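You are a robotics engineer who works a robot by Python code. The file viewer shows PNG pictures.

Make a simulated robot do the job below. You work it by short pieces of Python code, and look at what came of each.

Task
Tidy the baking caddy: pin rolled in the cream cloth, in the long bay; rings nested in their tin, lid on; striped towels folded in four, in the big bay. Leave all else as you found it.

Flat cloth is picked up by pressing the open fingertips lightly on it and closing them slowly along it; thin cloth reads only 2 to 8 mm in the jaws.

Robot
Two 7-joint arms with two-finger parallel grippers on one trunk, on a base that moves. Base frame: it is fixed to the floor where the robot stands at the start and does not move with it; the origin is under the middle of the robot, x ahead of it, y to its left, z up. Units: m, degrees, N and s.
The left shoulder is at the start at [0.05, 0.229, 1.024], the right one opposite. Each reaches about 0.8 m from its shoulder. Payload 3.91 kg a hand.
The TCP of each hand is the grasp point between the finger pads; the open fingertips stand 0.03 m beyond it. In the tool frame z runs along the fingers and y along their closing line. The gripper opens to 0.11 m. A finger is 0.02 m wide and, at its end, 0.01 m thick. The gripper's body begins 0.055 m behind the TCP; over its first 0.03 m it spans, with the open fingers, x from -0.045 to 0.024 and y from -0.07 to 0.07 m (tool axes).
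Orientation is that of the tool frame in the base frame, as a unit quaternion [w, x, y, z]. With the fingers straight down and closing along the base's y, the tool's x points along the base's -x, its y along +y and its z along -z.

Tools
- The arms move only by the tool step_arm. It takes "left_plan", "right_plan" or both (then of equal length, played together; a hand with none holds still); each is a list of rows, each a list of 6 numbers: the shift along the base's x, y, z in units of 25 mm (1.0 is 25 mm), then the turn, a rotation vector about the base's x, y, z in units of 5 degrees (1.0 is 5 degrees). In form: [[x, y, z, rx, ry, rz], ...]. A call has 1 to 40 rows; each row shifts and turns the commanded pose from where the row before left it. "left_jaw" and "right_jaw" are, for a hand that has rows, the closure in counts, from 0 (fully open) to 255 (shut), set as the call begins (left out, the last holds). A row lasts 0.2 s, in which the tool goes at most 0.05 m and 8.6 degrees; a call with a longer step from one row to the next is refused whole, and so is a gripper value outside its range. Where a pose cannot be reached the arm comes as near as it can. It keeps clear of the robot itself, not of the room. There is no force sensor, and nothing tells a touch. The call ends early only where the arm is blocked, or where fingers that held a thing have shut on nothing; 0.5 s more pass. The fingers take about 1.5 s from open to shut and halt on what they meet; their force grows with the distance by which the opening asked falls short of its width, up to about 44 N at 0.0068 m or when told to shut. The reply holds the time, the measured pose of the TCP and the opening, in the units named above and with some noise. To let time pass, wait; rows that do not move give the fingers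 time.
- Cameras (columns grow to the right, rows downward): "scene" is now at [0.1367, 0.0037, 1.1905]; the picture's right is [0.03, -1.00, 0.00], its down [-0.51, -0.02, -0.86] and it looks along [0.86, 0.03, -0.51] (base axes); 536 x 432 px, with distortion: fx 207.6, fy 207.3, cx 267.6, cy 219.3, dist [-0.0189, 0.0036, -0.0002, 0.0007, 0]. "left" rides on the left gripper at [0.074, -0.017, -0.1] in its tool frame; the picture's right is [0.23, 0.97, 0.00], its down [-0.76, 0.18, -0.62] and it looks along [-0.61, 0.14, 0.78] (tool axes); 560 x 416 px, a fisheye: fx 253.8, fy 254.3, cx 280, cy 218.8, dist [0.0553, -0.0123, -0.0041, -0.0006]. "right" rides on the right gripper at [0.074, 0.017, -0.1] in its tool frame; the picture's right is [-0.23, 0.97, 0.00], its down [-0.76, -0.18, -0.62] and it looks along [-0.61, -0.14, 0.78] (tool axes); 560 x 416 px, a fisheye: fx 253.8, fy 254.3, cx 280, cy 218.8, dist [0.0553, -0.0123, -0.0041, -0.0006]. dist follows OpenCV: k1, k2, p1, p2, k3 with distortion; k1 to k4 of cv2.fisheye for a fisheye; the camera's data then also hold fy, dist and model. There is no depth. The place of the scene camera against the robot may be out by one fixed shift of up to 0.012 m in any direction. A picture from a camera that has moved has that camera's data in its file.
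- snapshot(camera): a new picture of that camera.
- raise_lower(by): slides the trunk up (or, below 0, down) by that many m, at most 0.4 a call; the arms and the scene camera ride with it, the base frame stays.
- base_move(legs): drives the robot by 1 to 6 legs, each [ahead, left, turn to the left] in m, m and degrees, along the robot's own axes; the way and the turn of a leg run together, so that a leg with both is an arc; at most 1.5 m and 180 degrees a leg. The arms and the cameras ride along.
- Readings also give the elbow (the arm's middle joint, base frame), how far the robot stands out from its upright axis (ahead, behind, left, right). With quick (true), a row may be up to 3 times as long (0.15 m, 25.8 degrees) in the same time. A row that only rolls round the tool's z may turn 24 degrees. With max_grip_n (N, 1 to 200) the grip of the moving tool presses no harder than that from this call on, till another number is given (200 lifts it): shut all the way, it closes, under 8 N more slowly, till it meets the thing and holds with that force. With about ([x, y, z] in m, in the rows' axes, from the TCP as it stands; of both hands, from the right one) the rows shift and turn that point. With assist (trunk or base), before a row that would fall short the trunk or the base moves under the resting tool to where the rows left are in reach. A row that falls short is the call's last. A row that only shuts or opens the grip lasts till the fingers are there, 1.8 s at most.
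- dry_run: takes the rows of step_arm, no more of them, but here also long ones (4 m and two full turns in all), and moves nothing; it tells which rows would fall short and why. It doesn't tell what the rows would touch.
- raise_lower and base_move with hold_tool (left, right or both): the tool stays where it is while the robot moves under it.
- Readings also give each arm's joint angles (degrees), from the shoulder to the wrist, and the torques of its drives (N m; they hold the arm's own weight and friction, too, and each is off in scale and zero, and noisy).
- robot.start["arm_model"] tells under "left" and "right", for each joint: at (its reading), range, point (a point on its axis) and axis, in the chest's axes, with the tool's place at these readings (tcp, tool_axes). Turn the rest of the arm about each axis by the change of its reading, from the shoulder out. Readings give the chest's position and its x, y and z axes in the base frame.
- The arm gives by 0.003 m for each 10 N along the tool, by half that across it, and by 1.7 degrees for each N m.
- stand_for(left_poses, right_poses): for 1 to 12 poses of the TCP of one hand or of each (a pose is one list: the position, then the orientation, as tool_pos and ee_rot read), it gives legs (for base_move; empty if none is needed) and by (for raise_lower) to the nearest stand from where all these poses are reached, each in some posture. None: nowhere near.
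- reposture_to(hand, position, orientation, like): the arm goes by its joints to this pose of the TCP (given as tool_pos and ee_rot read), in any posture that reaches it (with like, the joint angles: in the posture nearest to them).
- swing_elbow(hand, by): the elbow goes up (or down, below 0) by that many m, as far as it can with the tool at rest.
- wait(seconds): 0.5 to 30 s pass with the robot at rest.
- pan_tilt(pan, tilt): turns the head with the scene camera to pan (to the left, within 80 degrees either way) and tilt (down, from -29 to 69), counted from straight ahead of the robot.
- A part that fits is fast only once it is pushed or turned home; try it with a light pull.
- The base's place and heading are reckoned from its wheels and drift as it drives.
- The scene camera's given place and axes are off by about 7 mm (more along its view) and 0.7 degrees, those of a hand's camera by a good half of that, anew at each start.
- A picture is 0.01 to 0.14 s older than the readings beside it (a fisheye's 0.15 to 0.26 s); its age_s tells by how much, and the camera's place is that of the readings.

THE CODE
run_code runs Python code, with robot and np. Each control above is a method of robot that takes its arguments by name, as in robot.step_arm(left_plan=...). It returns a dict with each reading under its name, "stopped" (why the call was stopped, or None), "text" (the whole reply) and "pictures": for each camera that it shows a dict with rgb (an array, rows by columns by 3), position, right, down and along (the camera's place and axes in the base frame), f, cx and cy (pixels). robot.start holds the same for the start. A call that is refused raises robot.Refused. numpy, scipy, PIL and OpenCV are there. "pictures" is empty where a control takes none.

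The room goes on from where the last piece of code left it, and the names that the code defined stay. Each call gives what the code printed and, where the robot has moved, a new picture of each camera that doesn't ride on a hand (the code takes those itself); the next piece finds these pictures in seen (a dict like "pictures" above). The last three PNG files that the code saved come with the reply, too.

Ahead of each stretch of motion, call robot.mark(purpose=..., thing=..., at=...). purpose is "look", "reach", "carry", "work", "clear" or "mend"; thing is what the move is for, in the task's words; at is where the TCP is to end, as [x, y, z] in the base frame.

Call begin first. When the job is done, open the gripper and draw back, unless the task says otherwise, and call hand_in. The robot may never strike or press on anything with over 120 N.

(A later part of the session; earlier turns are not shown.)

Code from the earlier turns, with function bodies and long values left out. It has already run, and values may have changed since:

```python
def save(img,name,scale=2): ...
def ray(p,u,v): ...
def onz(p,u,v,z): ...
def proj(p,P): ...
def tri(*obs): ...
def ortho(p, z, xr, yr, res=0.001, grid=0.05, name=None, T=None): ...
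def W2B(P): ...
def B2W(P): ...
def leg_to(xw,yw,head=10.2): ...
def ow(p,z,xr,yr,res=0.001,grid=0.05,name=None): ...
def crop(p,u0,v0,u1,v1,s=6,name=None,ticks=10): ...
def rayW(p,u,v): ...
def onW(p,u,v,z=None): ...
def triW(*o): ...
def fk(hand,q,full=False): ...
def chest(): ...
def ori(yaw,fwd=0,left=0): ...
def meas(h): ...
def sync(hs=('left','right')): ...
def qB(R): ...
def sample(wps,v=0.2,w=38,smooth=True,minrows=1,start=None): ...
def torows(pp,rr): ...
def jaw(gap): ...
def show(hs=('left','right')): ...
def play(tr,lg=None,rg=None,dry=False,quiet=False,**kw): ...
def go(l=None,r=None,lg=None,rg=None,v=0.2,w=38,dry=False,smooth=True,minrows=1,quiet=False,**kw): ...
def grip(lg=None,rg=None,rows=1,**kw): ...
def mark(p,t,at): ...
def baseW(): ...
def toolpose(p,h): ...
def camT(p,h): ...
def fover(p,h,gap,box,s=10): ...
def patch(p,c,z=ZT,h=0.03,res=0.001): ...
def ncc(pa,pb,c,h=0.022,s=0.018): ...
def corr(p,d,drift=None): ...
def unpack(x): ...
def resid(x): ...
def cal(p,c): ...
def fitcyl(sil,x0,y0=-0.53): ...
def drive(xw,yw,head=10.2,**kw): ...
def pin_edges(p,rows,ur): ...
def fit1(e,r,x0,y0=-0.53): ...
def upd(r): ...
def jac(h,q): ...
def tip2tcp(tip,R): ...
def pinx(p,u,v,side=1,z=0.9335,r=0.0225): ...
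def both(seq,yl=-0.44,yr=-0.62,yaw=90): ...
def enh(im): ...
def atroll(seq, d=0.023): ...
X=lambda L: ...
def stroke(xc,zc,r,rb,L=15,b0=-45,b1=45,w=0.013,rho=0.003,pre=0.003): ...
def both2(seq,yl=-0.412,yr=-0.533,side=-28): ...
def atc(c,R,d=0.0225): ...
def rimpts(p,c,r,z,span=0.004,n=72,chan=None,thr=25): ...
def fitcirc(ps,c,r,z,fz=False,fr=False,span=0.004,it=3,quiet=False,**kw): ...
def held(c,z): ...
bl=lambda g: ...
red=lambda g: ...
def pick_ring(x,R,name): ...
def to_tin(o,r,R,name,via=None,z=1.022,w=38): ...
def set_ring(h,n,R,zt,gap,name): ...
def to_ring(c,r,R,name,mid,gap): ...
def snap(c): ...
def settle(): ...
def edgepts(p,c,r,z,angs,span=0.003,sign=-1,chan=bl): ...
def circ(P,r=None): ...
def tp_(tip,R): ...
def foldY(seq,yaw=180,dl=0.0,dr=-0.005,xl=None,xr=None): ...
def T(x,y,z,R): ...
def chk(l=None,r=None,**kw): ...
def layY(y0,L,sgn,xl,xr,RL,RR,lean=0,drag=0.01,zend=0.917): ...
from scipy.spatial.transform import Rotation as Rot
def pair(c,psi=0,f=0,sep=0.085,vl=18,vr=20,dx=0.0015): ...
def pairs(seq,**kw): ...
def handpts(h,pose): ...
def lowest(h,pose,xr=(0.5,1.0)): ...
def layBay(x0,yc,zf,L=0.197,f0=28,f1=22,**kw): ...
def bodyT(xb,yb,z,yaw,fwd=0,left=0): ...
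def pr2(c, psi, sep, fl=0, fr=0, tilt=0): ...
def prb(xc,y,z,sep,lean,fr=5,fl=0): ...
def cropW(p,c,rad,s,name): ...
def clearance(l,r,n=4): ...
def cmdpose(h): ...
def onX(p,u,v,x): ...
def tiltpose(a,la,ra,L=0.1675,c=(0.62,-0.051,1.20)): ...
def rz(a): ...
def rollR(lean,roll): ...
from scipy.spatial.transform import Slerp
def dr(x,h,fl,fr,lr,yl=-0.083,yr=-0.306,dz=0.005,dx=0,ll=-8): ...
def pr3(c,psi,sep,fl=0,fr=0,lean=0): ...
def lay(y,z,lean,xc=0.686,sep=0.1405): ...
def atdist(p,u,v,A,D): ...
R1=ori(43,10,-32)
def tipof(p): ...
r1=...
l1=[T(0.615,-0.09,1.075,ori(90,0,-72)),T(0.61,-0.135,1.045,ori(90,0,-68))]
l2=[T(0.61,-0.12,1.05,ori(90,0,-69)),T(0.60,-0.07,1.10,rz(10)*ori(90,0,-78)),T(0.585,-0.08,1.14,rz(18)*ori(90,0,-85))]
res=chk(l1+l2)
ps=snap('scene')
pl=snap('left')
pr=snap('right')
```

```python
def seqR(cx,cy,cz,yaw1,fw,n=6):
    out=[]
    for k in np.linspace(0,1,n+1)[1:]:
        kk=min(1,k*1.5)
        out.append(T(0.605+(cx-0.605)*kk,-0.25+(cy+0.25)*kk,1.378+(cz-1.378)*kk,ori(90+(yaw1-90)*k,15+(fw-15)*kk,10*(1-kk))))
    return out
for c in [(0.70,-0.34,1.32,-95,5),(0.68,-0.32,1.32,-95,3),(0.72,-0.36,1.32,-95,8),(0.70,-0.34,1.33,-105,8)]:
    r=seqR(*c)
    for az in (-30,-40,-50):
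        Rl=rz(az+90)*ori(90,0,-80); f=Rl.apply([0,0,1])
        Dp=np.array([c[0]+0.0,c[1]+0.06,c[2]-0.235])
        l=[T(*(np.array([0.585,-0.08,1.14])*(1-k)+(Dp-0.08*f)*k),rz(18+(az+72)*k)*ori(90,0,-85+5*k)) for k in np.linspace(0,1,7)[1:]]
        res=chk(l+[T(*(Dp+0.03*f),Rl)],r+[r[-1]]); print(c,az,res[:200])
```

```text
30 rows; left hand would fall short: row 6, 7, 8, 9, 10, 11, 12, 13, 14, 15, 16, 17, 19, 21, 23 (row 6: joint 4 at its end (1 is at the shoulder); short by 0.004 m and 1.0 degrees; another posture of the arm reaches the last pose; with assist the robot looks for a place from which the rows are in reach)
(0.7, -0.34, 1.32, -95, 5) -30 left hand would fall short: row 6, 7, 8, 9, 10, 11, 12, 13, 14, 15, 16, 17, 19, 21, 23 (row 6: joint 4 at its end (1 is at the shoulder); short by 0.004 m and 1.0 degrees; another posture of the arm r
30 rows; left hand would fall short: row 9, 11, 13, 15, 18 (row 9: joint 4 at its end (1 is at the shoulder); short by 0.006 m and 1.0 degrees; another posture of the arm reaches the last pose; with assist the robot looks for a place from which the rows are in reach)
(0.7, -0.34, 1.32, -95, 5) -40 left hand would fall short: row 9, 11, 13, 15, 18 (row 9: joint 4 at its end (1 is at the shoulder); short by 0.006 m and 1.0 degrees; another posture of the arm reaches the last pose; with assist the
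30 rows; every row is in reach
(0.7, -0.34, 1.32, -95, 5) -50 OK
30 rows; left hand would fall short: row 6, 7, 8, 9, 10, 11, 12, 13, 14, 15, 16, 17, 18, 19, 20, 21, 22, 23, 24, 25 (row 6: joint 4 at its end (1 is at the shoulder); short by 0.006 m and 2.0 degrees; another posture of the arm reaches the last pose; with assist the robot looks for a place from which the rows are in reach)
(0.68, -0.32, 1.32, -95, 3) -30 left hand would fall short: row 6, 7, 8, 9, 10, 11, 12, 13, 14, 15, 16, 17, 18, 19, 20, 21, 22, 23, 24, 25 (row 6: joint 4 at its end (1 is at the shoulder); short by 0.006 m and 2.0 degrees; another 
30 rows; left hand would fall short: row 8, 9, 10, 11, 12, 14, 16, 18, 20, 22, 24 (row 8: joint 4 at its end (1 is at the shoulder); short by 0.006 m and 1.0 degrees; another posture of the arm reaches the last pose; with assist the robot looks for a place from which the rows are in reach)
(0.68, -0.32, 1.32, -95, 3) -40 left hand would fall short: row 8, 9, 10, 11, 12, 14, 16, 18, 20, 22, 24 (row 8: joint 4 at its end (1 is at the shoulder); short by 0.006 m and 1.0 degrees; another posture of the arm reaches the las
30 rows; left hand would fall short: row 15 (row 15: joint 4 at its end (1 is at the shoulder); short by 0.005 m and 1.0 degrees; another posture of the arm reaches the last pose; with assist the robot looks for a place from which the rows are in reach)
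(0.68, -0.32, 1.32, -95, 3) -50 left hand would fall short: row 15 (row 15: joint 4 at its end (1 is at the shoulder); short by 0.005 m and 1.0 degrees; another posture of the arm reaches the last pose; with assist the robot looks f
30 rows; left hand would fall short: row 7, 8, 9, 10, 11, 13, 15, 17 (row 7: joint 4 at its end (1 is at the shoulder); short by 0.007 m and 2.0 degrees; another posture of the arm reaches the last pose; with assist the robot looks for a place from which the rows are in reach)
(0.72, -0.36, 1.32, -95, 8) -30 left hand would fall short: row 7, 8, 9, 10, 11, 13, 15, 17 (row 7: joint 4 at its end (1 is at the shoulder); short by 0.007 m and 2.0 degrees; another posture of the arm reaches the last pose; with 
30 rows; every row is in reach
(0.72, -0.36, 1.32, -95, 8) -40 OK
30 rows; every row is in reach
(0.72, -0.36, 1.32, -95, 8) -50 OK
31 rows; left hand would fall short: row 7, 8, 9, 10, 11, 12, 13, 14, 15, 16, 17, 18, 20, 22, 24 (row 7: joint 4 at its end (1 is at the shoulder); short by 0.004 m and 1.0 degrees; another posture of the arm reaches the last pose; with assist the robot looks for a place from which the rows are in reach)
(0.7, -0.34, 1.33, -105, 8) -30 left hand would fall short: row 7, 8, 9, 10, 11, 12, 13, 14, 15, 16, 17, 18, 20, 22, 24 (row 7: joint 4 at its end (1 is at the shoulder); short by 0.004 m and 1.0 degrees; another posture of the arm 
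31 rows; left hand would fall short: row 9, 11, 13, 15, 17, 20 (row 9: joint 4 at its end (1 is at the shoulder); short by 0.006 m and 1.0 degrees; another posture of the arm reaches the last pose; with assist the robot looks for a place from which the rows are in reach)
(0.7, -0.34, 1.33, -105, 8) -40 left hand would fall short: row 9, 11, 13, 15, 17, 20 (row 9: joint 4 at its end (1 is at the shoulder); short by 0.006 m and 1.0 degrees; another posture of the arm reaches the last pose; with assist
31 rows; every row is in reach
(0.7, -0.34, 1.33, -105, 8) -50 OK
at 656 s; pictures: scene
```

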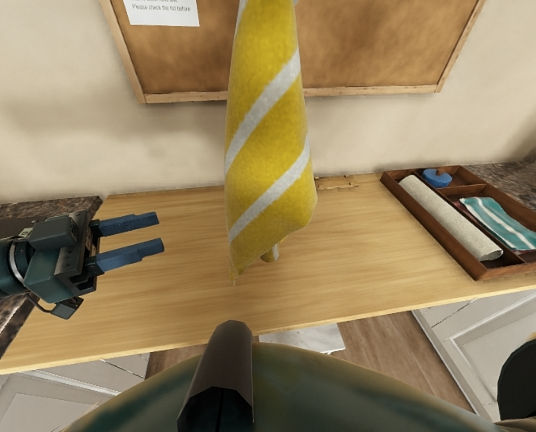

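```python
c=(0.71,-0.35,1.335,-100,8)
r=seqR(*c)
az=-58
Rl=rz(az+90)*ori(90,0,-83); f=Rl.apply([0,0,1])
Dp=np.array([c[0],c[1]+0.06,c[2]-0.235])
l=[T(*(np.array([0.585,-0.08,1.14])*(1-k)+(Dp-0.11*f)*k),rz(18+(az+72)*k)*ori(90,0,-85+2*k)) for k in np.linspace(0,1,7)[1:]]
res=chk(l,r); print(res,clearance(l,r))
if res=='OK':
    mark('reach','second corner of the yellow towel',l[-1][0])
    go(l=l,r=r,v=0.1,w=36)
    settle(); settle()
    ps=snap('scene'); pl=snap('left'); pr=snap('right')
    crop(ps,190,20,420,290,4,'s.png'); save(pl['rgb'],'l.png',2); save(pr['rgb'],'r.png',2)
```

```text
28 rows; every row is in reach
OK 0.286
left pos [ 0.6362 -0.1726  1.1172] err mm [-0.2 -0.4  0.1] rot err 0.1 gap 0.0504 q [101.4, 50.7, -122.8, 135.8, 144.0, 31.6, -59.2] tq [9.85, -1.07, 5.21, 1.4, -0.28, 0.5, 0.02] elb [0.5  0.26 1.26]
right pos [ 0.7061 -0.3504  1.3643] err mm [ 0.3 -0.4 -0.4] rot err 0.2 gap 0.002 q [148.2, 19.9, -124.8, 69.5, -42.7, 96.1, 135.7] tq [12.23, -1.23, 2.17, -4.07, 0.03, -0.07, 0.09] elb [ 0.44 -0.51  1.47]
at 664 s; pictures: scene, s.png, l.png, r.png
```

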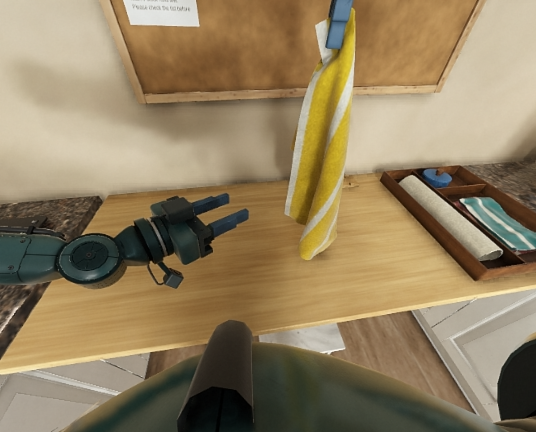

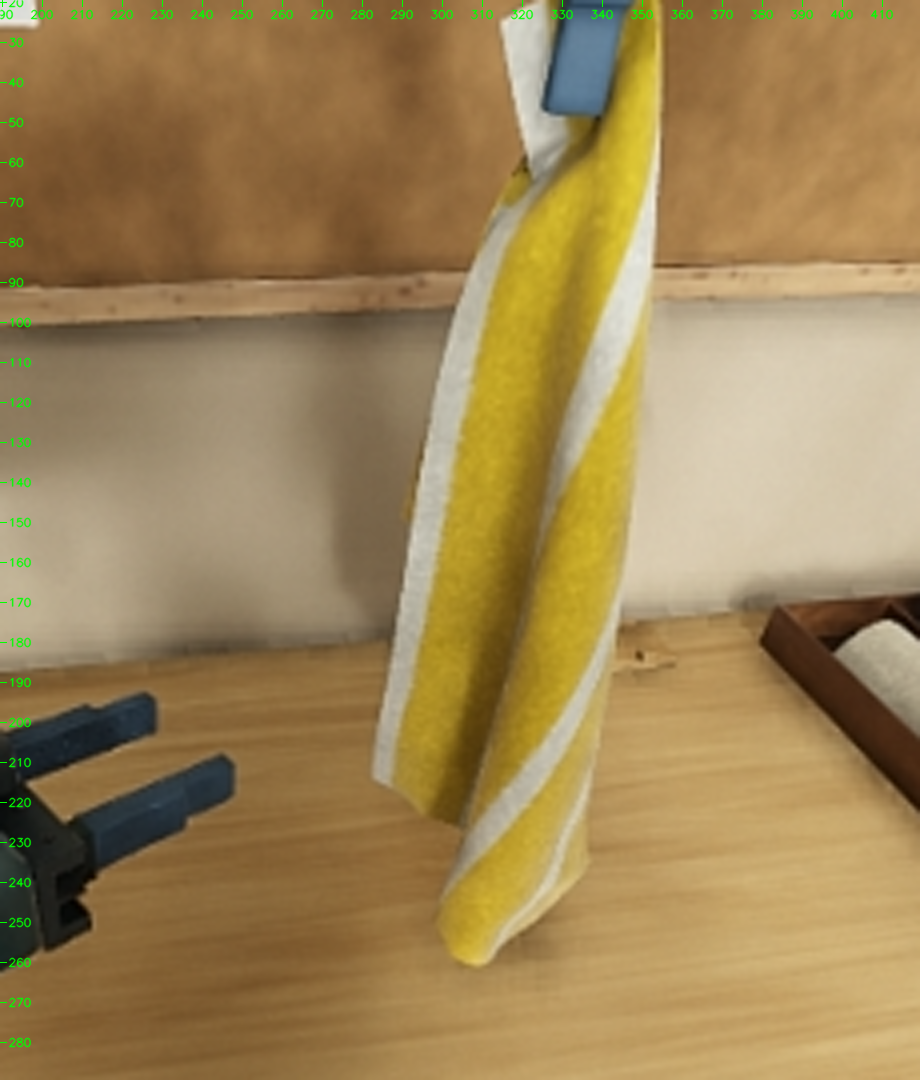

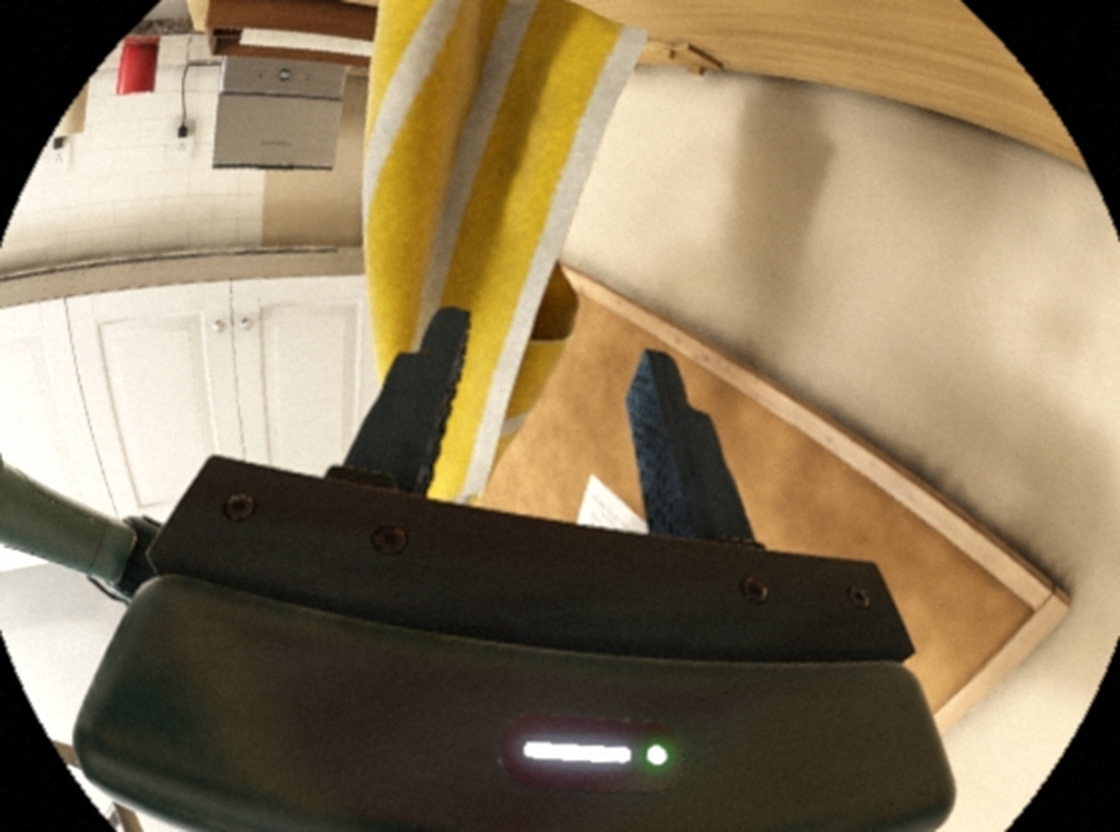

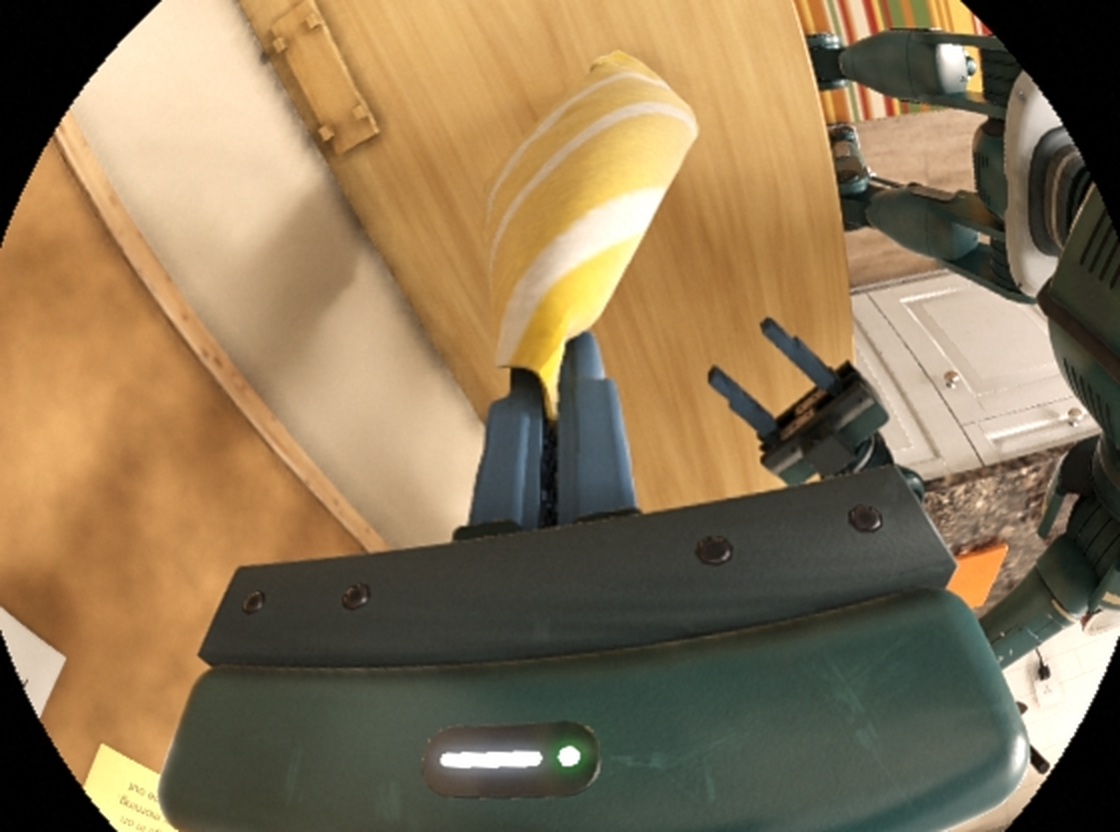

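```python
ps=snap('scene'); pl=snap('left')
crop(ps,260,160,350,270,8,'s.png'); crop(pl,220,0,360,140,7,'l.png')
```

```text
at 664 s; pictures: s.png, l.png
```

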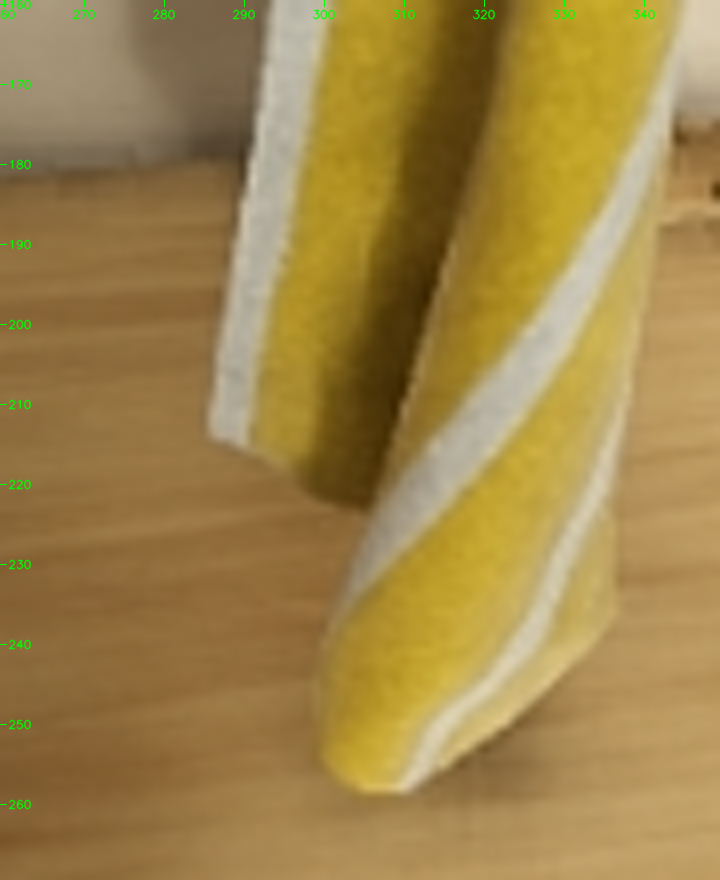

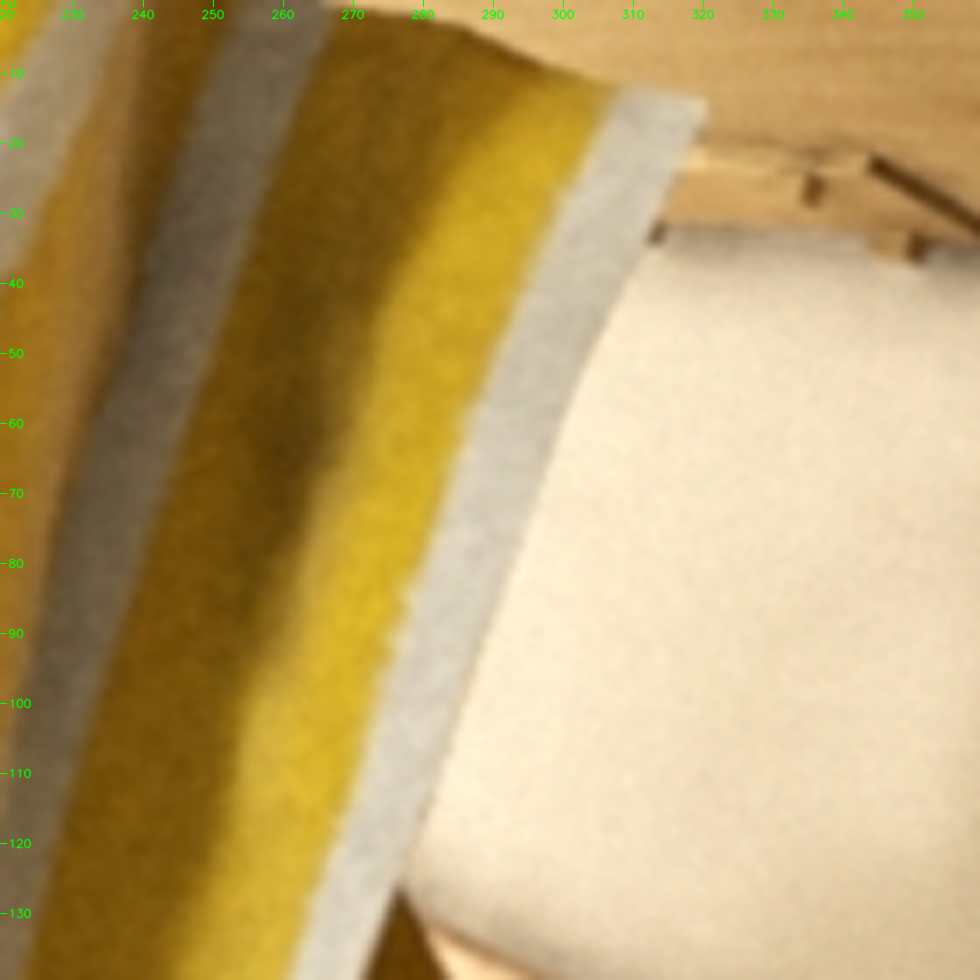

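```python
Bq=triW((ps,285.5,214),(pl,320.7,14.3)); print(Bq,np.linalg.norm(Bq[0]-np.array([0.71,-0.35,1.335])))
print(triW((ps,290.5,215.5),(pl,308.5,11.5)))
print(triW((ps,302,222.5),(pl,282,3)),triW((ps,298,220.5),(pl,288,5)))
pp,RR=meas('left')[:2]; tip=pp+RR.apply([0,0,0.03])
for s in (-1,1):
    for dx in (-0.01,0.01):
        P=tip+RR.apply([dx,s*0.0252,0]); print(P.round(4),np.round(proj(ps,W2B(P))[:2],1))
crop(ps,190,180,270,240,10,'s.png')
```

```text
(array([ 0.75  , -0.3192,  0.9782]), [0.0003, 0.0003]) 0.3603538261209391
(array([ 0.7427, -0.3313,  0.9775]), [0.0004, 0.0004])
(array([ 0.721 , -0.3566,  0.9712]), [0.002, 0.002]) (array([ 0.7247, -0.3469,  0.9746]), [0.0004, 0.0004])
[ 0.631  -0.2121  1.1232] [246.1 206.1]
[ 0.6297 -0.21    1.1034] [245.8 215. ]
[ 0.6738 -0.1855  1.1232] [229.8 192.9]
[ 0.6725 -0.1834  1.1034] [230.  201.6]
at 664 s; pictures: s.png
```

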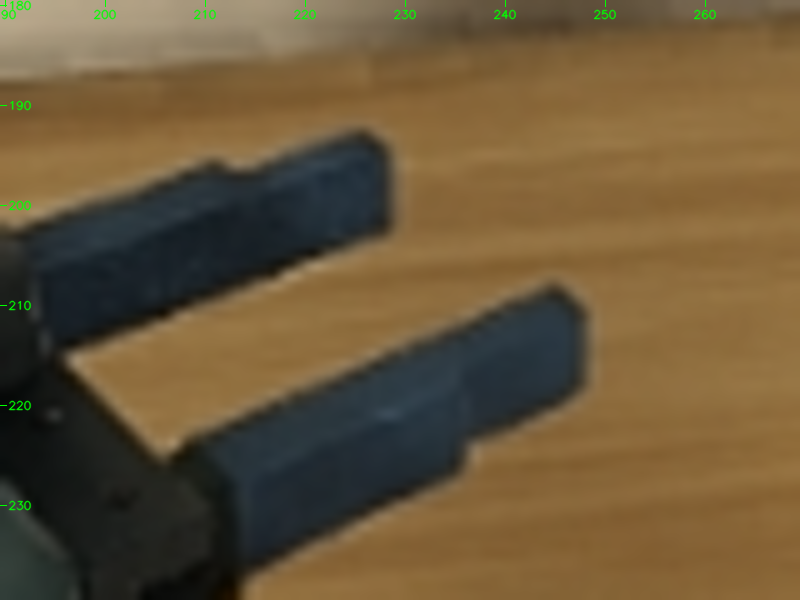

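```python
r=[T(0.69,-0.34,1.37,ori(-82,10,5)),T(0.66,-0.32,1.40,ori(-62,13,10))]
RB=rz(-2)*ori(90,0,-82)
l=[T(0.655,-0.185,1.09,rz(14)*ori(90,0,-82)),T(0.662,-0.18,1.063,RB)]
res=chk(l,r); print(res,clearance(l,r),lowest('left',l[-1]))
if res=='OK':
    mark('reach','second corner of the yellow towel',l[-1][0])
    go(l=l,r=r,lg=0.045,v=0.06,w=22)
    settle(); settle()
    ps=snap('scene'); pl=snap('left')
    crop(ps,170,140,350,290,5,'s.png'); crop(pl,150,30,400,260,4,'l.png')
```

```text
8 rows; every row is in reach
OK 0.301 [ 0.63  -0.049  0.986]
left pos [ 0.6623 -0.1502  1.0669] err mm [-0.8  0.2 -0.3] rot err 0.2 gap 0.0444 q [43.9, 47.0, -54.4, 105.4, 133.4, -45.4, -73.2] tq [11.48, 3.51, 5.51, 3.72, 0.6, 0.32, 0.07] elb [0.46 0.25 1.07]
right pos [ 0.6533 -0.3248  1.4287] err mm [-0.1  0.4 -0.1] rot err 0.2 gap 0.002 q [151.6, 25.8, -111.2, 72.7, -42.2, 98.1, 106.0] tq [10.22, -1.2, 3.14, -3.73, 0.07, -0.48, -0.02] elb [ 0.41 -0.54  1.47]
at 669 s; pictures: scene, s.png, l.png
```

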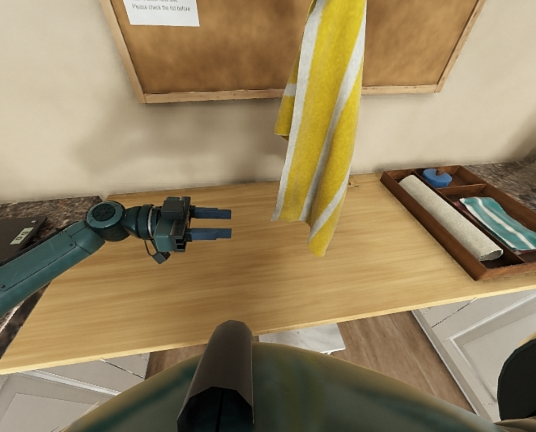

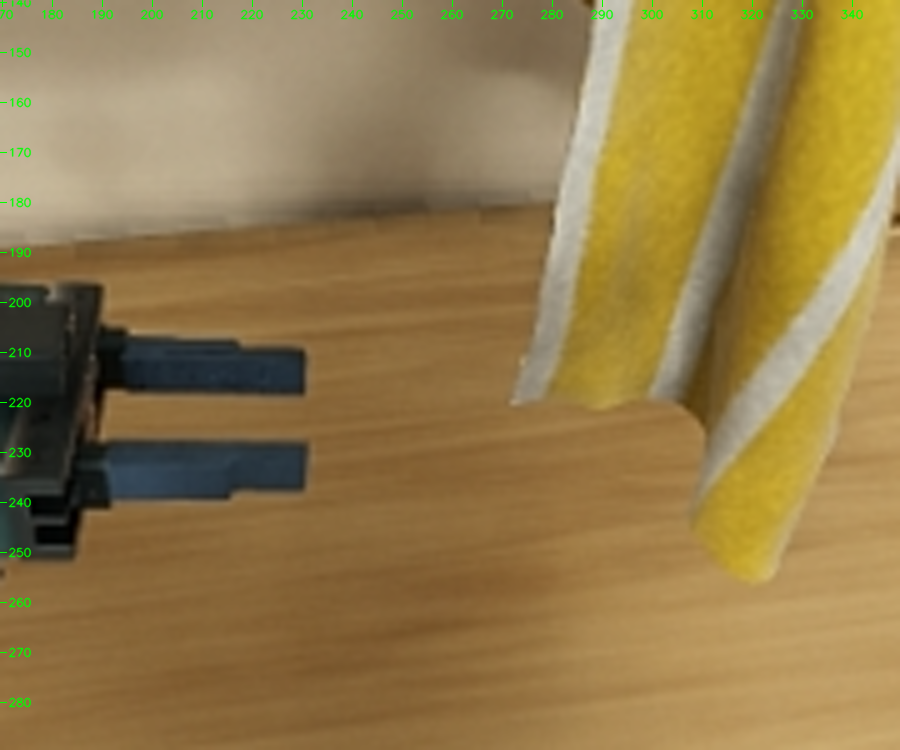

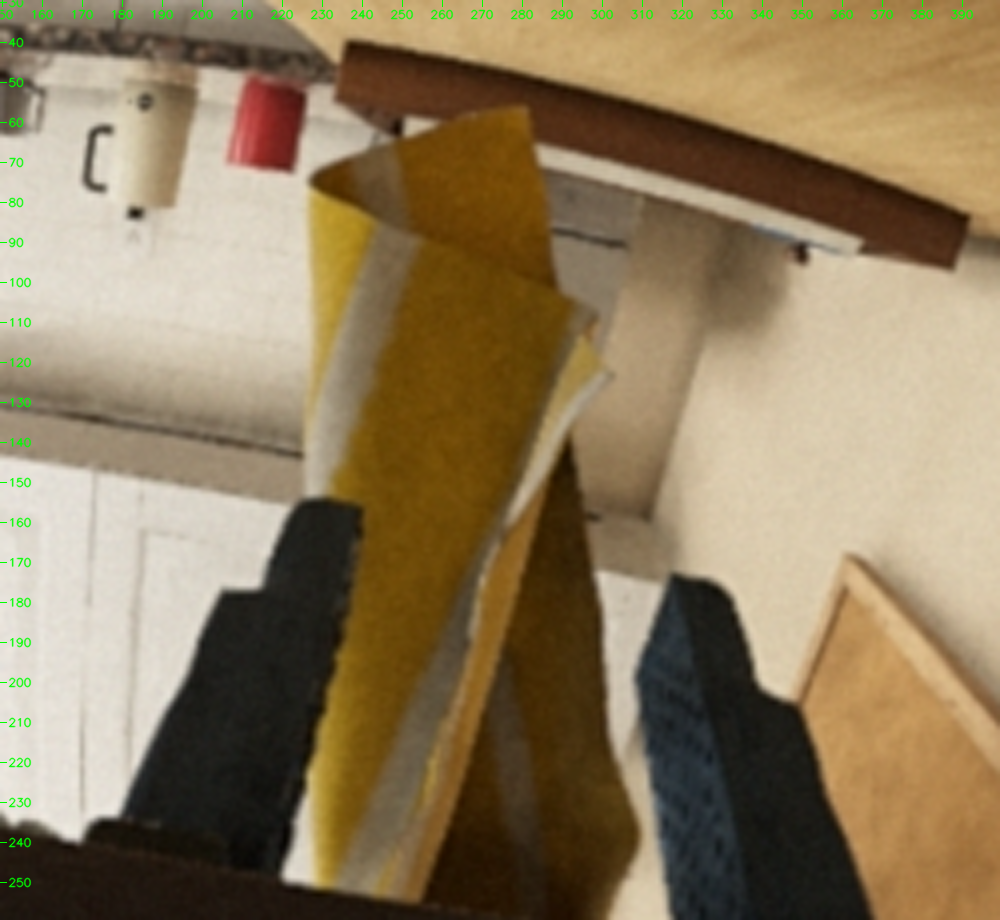

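```python
ps=snap('scene'); pl=snap('left'); pr=snap('right')
crop(ps,250,0,380,170,6,'s.png'); crop(pl,200,100,380,290,5,'l.png'); save(pr['rgb'],'r.png',2)
```

```text
at 669 s; pictures: s.png, l.png, r.png
```

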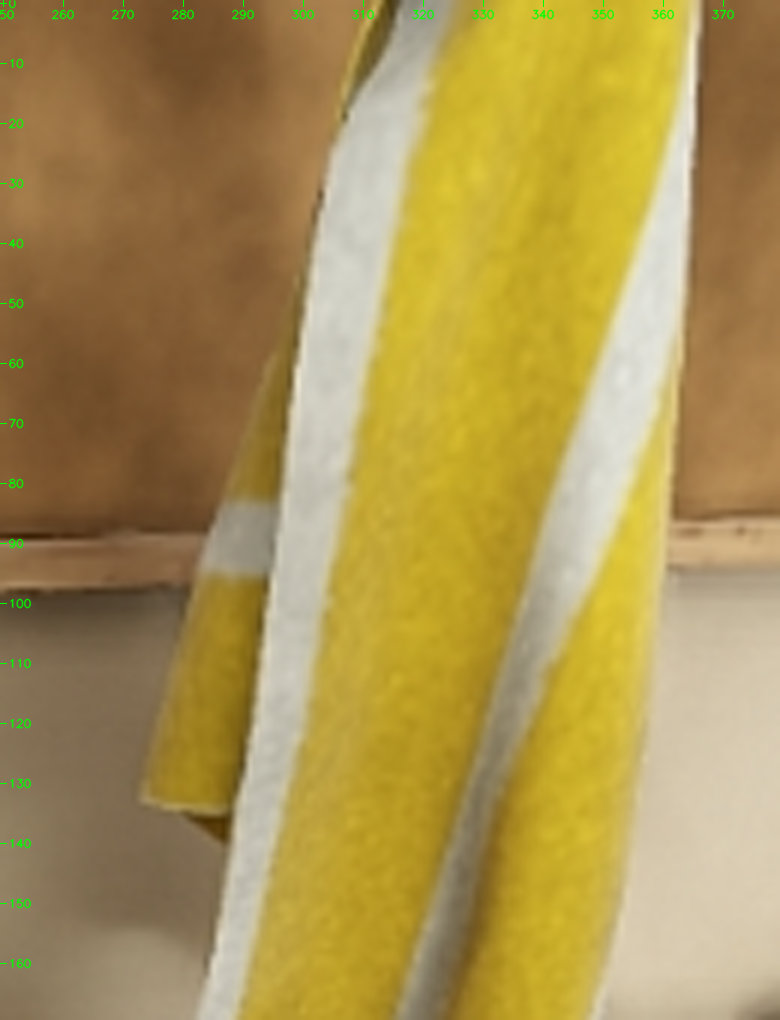

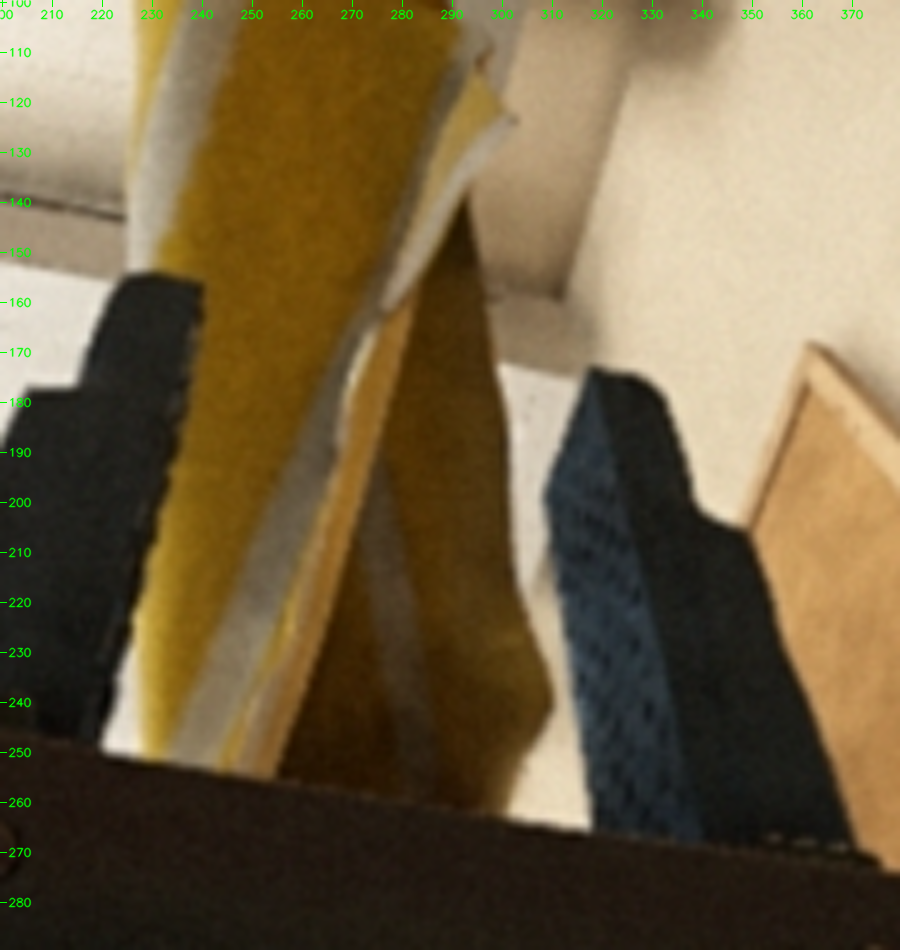

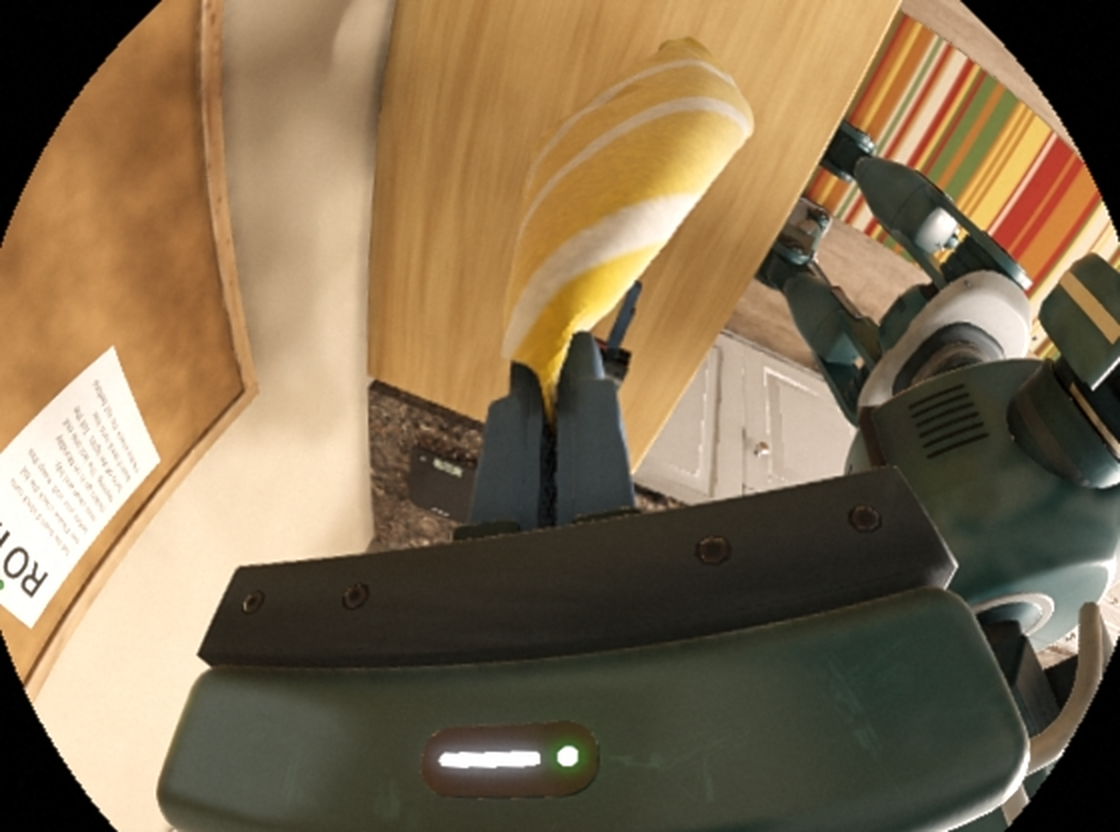

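```python
crop(ps,250,190,320,240,12,'s.png')
Bq=triW((ps,272,220.5),(pl,303,123.5)); print(Bq,np.linalg.norm(Bq[0]-np.array([0.66,-0.32,1.40])))
print(triW((ps,289,221.5),(pl,294.5,114)),triW((ps,300,219.5),(pl,299,109)))
```

```text
(array([ 0.6772, -0.2668,  1.0373]), [0.003, 0.003]) 0.366984154971301
(array([ 0.6709, -0.3041,  1.0348]), [0.0033, 0.0033]) (array([ 0.6766, -0.3315,  1.031 ]), [0.0034, 0.0034])
at 669 s; pictures: s.png
```

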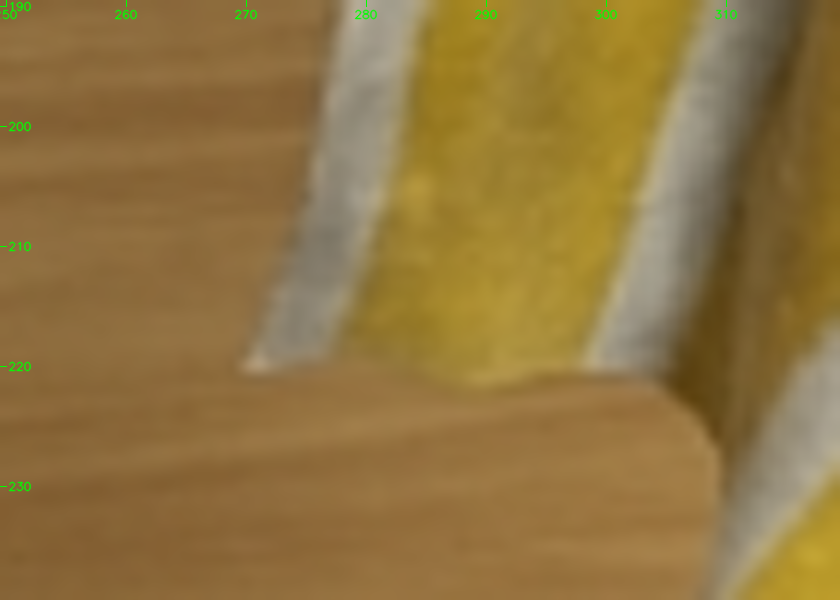

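```python
o,d=rayW(pl,303,123.5); Bq=o+d*(-0.265-o[1])/d[1]; print(Bq.round(4))
tgt=T(Bq[0]-0.004,-0.292,Bq[2]+0.011,RB)
l=[T(Bq[0]-0.002,-0.24,Bq[2]+0.018,RB),tgt]
res=chk(l); print(res,lowest('left',tgt))
if res=='OK':
    mark('reach','second corner of the yellow towel',tgt[0])
    go(l=l,v=0.09)
    settle()
    ps=snap('scene'); pl=snap('left')
    crop(ps,220,180,340,270,8,'s.png'); crop(pl,180,80,380,260,5,'l.png')
```

```text
[ 0.6792 -0.265   1.0391]
5 rows; every row is in reach
OK [ 0.643 -0.161  0.973]
left pos [ 0.6759 -0.2627  1.0543] err mm [-0.4 -0.4 -0. ] rot err 0.1 gap 0.0444 q [50.3, 29.7, -63.6, 96.9, 122.8, -36.6, -66.3] tq [13.44, 0.3, 5.62, 3.43, 0.54, 0.35, 0.07] elb [0.51 0.17 1.05]
at 672 s; pictures: scene, s.png, l.png
```

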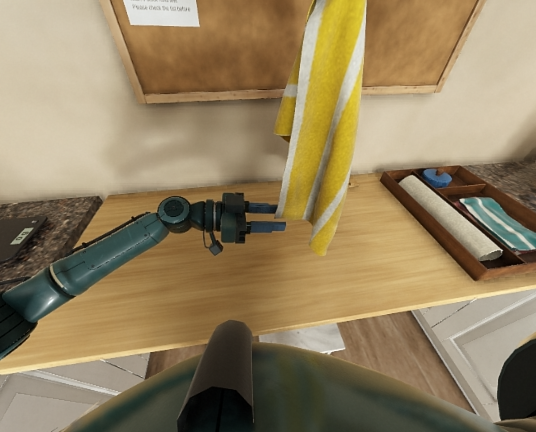

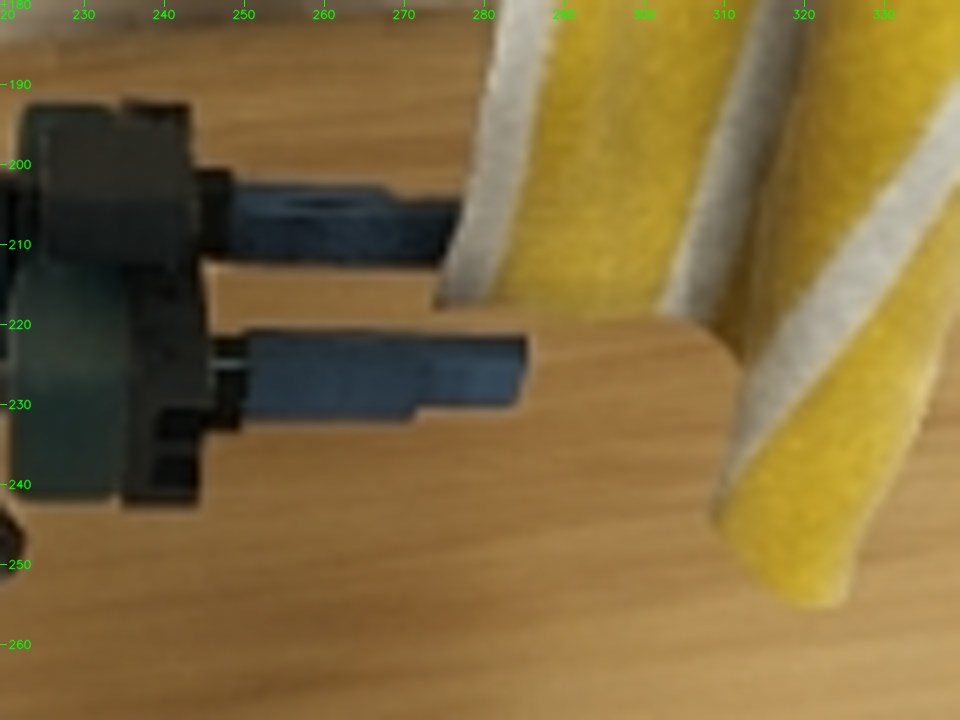

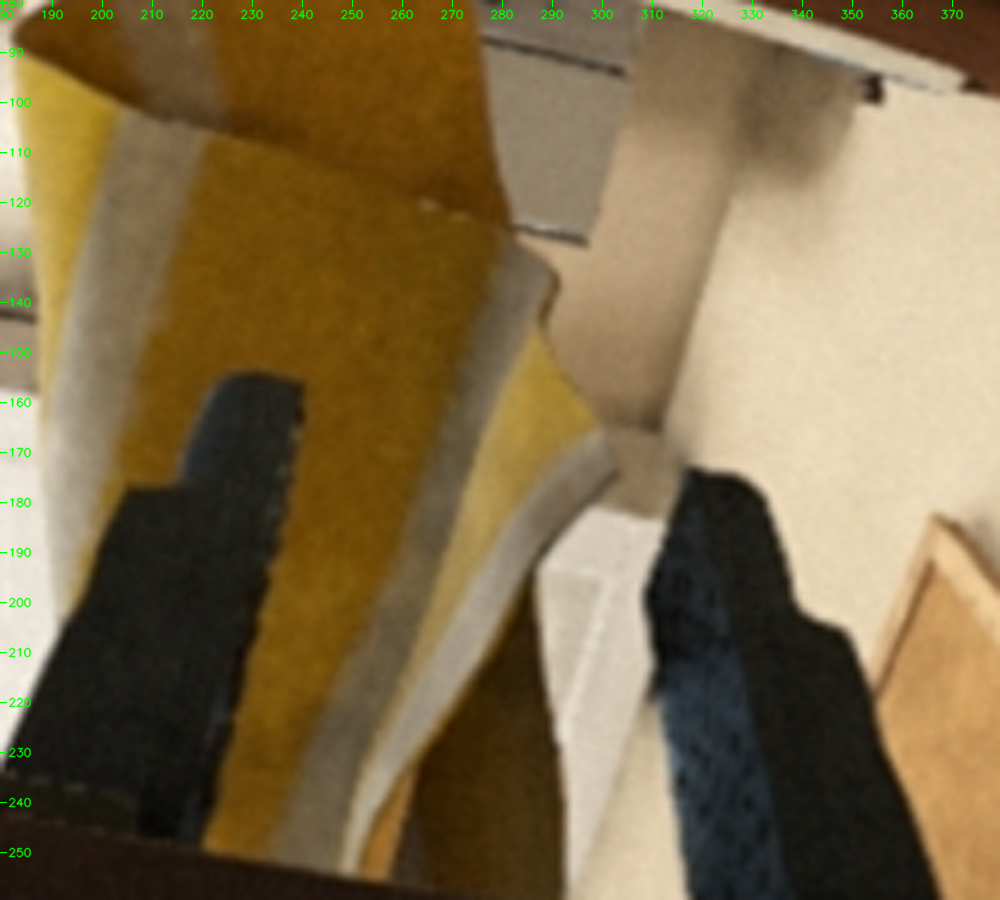

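```python
Bt=np.array([0.676,-0.297,1.047])
go(l=[T(*Bt,RB)],v=0.05,quiet=True)
grip(lg=0,max_grip_n=28)
settle()
ps=snap('scene'); pl=snap('left')
crop(ps,220,180,340,270,8,'s.png'); crop(pl,180,80,380,260,5,'l.png')
print(np.linalg.norm(Bt-np.array([0.66,-0.32,1.40])))
```

```text
left pos [ 0.6764 -0.2672  1.0506] err mm [-0.7  0.1 -0.6] rot err 0.1 gap 0.0018 q [50.1, 28.9, -63.8, 96.2, 122.4, -36.4, -66.5] tq [12.81, -0.53, 5.66, 3.59, 0.58, 0.31, 0.05] elb [0.51 0.17 1.05]
0.3541101523537556
at 675 s; pictures: scene, s.png, l.png
```

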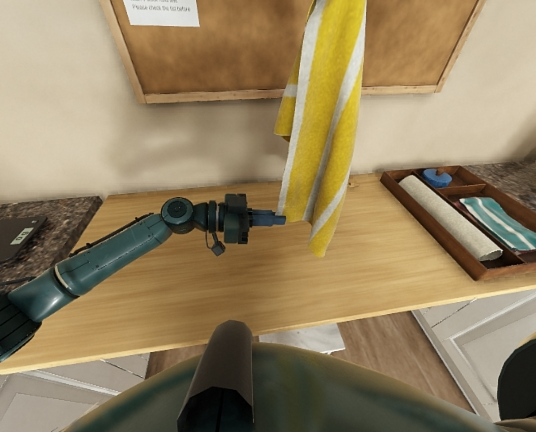

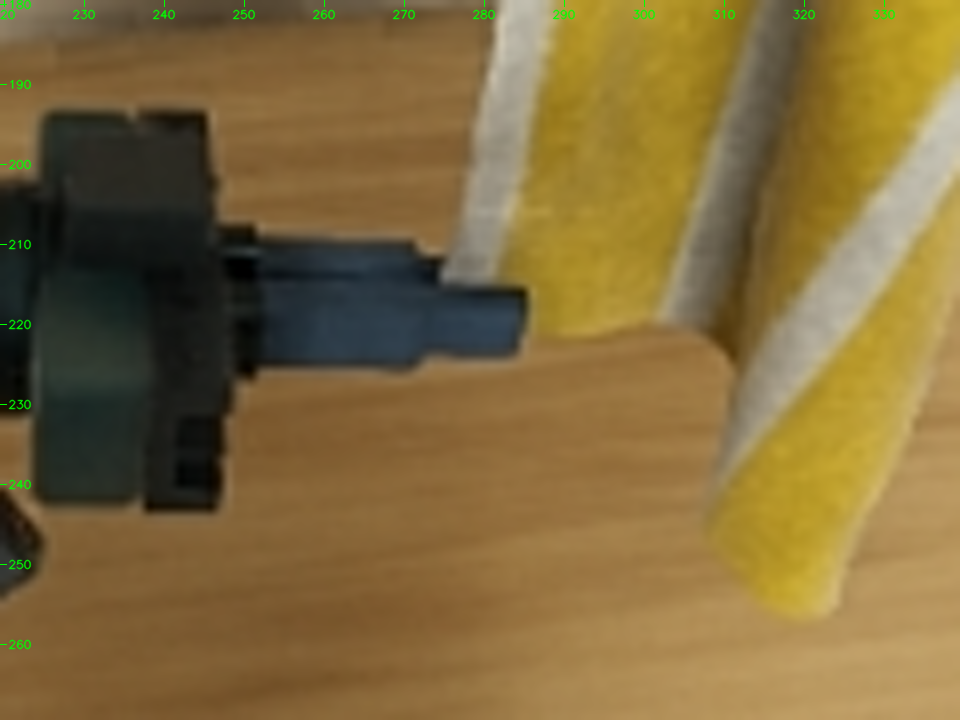

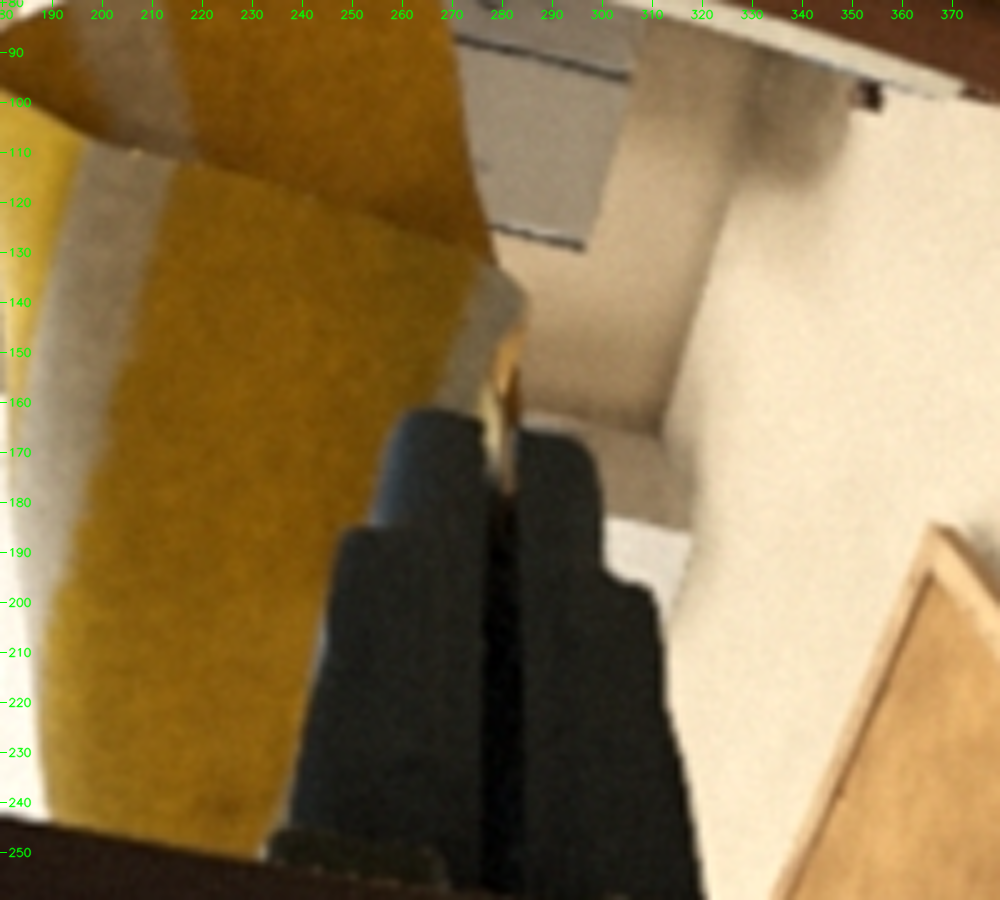

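```python
A0=np.array([0.66,-0.32,1.40]); B0=Bt
A1=np.array([0.60,-0.375,1.225]); B1=np.array([0.60,-0.03,1.215])
RA0=ori(-62,13,10); RA1=ori(-90,8,58); RB1=ori(90,10,-8)
l=[];r=[]
for k in np.linspace(0,1,7)[1:]:
    A=A0+(A1-A0)*k; d0=(B0-A0); d1=(B1-A1)
    d=d0/np.linalg.norm(d0)*(1-k)+d1/np.linalg.norm(d1)*k; d/=np.linalg.norm(d)
    B=A+d*0.340
    r.append(T(*A,Slerp([0,1],Rot.concatenate([RA0,RA1]))(k))); l.append(T(*B,Slerp([0,1],Rot.concatenate([RB,RB1]))(k)))
    print(A.round(3),B.round(3),lowest('left',l[-1]))
res=chk(l,r); print(res,clearance(l,r))
if res=='OK':
    mark('work','yellow striped towel',l[-1][0])
    go(l=l,r=r,v=0.15)
    settle(); settle()
    ps=snap('scene'); pl=snap('left'); pr=snap('right')
    save(ps['rgb'],'s.png',2); save(pl['rgb'],'l.png',2); save(pr['rgb'],'r.png',2)
```

```text
[ 0.65  -0.329  1.371] [ 0.665 -0.242  1.042] [ 0.631 -0.099  0.994]
[ 0.64  -0.338  1.342] [ 0.653 -0.173  1.045] [ 0.617 -0.023  1.028]
[ 0.63  -0.348  1.312] [ 0.64  -0.103  1.077] [0.6   0.047 1.09 ]
[ 0.62  -0.357  1.283] [ 0.627 -0.054  1.129] [0.582 0.088 1.172]
[ 0.61  -0.366  1.254] [ 0.613 -0.034  1.179] [0.533 0.017 1.24 ]
[ 0.6   -0.375  1.225] [ 0.6   -0.035  1.215] [0.517 0.    1.283]
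13 rows; every row is in reach
OK 0.355
left pos [ 0.5943 -0.031   1.2444] err mm [-0.5 -0.1 -0. ] rot err 0.4 gap 0.0018 q [109.9, 49.8, -70.0, 118.8, 112.0, -103.3, -13.9] tq [9.87, -1.21, 4.73, -1.97, -0.05, 0.24, 0.03] elb [0.49 0.26 1.3 ]
right pos [ 0.5973 -0.4006  1.2405] err mm [-0.5 -0.2 -0.2] rot err 0.3 gap 0.002 q [133.9, 77.4, -116.2, 115.7, -28.9, 63.7, 114.8] tq [8.18, -6.58, 5.24, -1.82, 0.58, -0.51, 0.12] elb [ 0.33 -0.72  1.28]
at 680 s; pictures: scene, s.png, l.png, r.png
```

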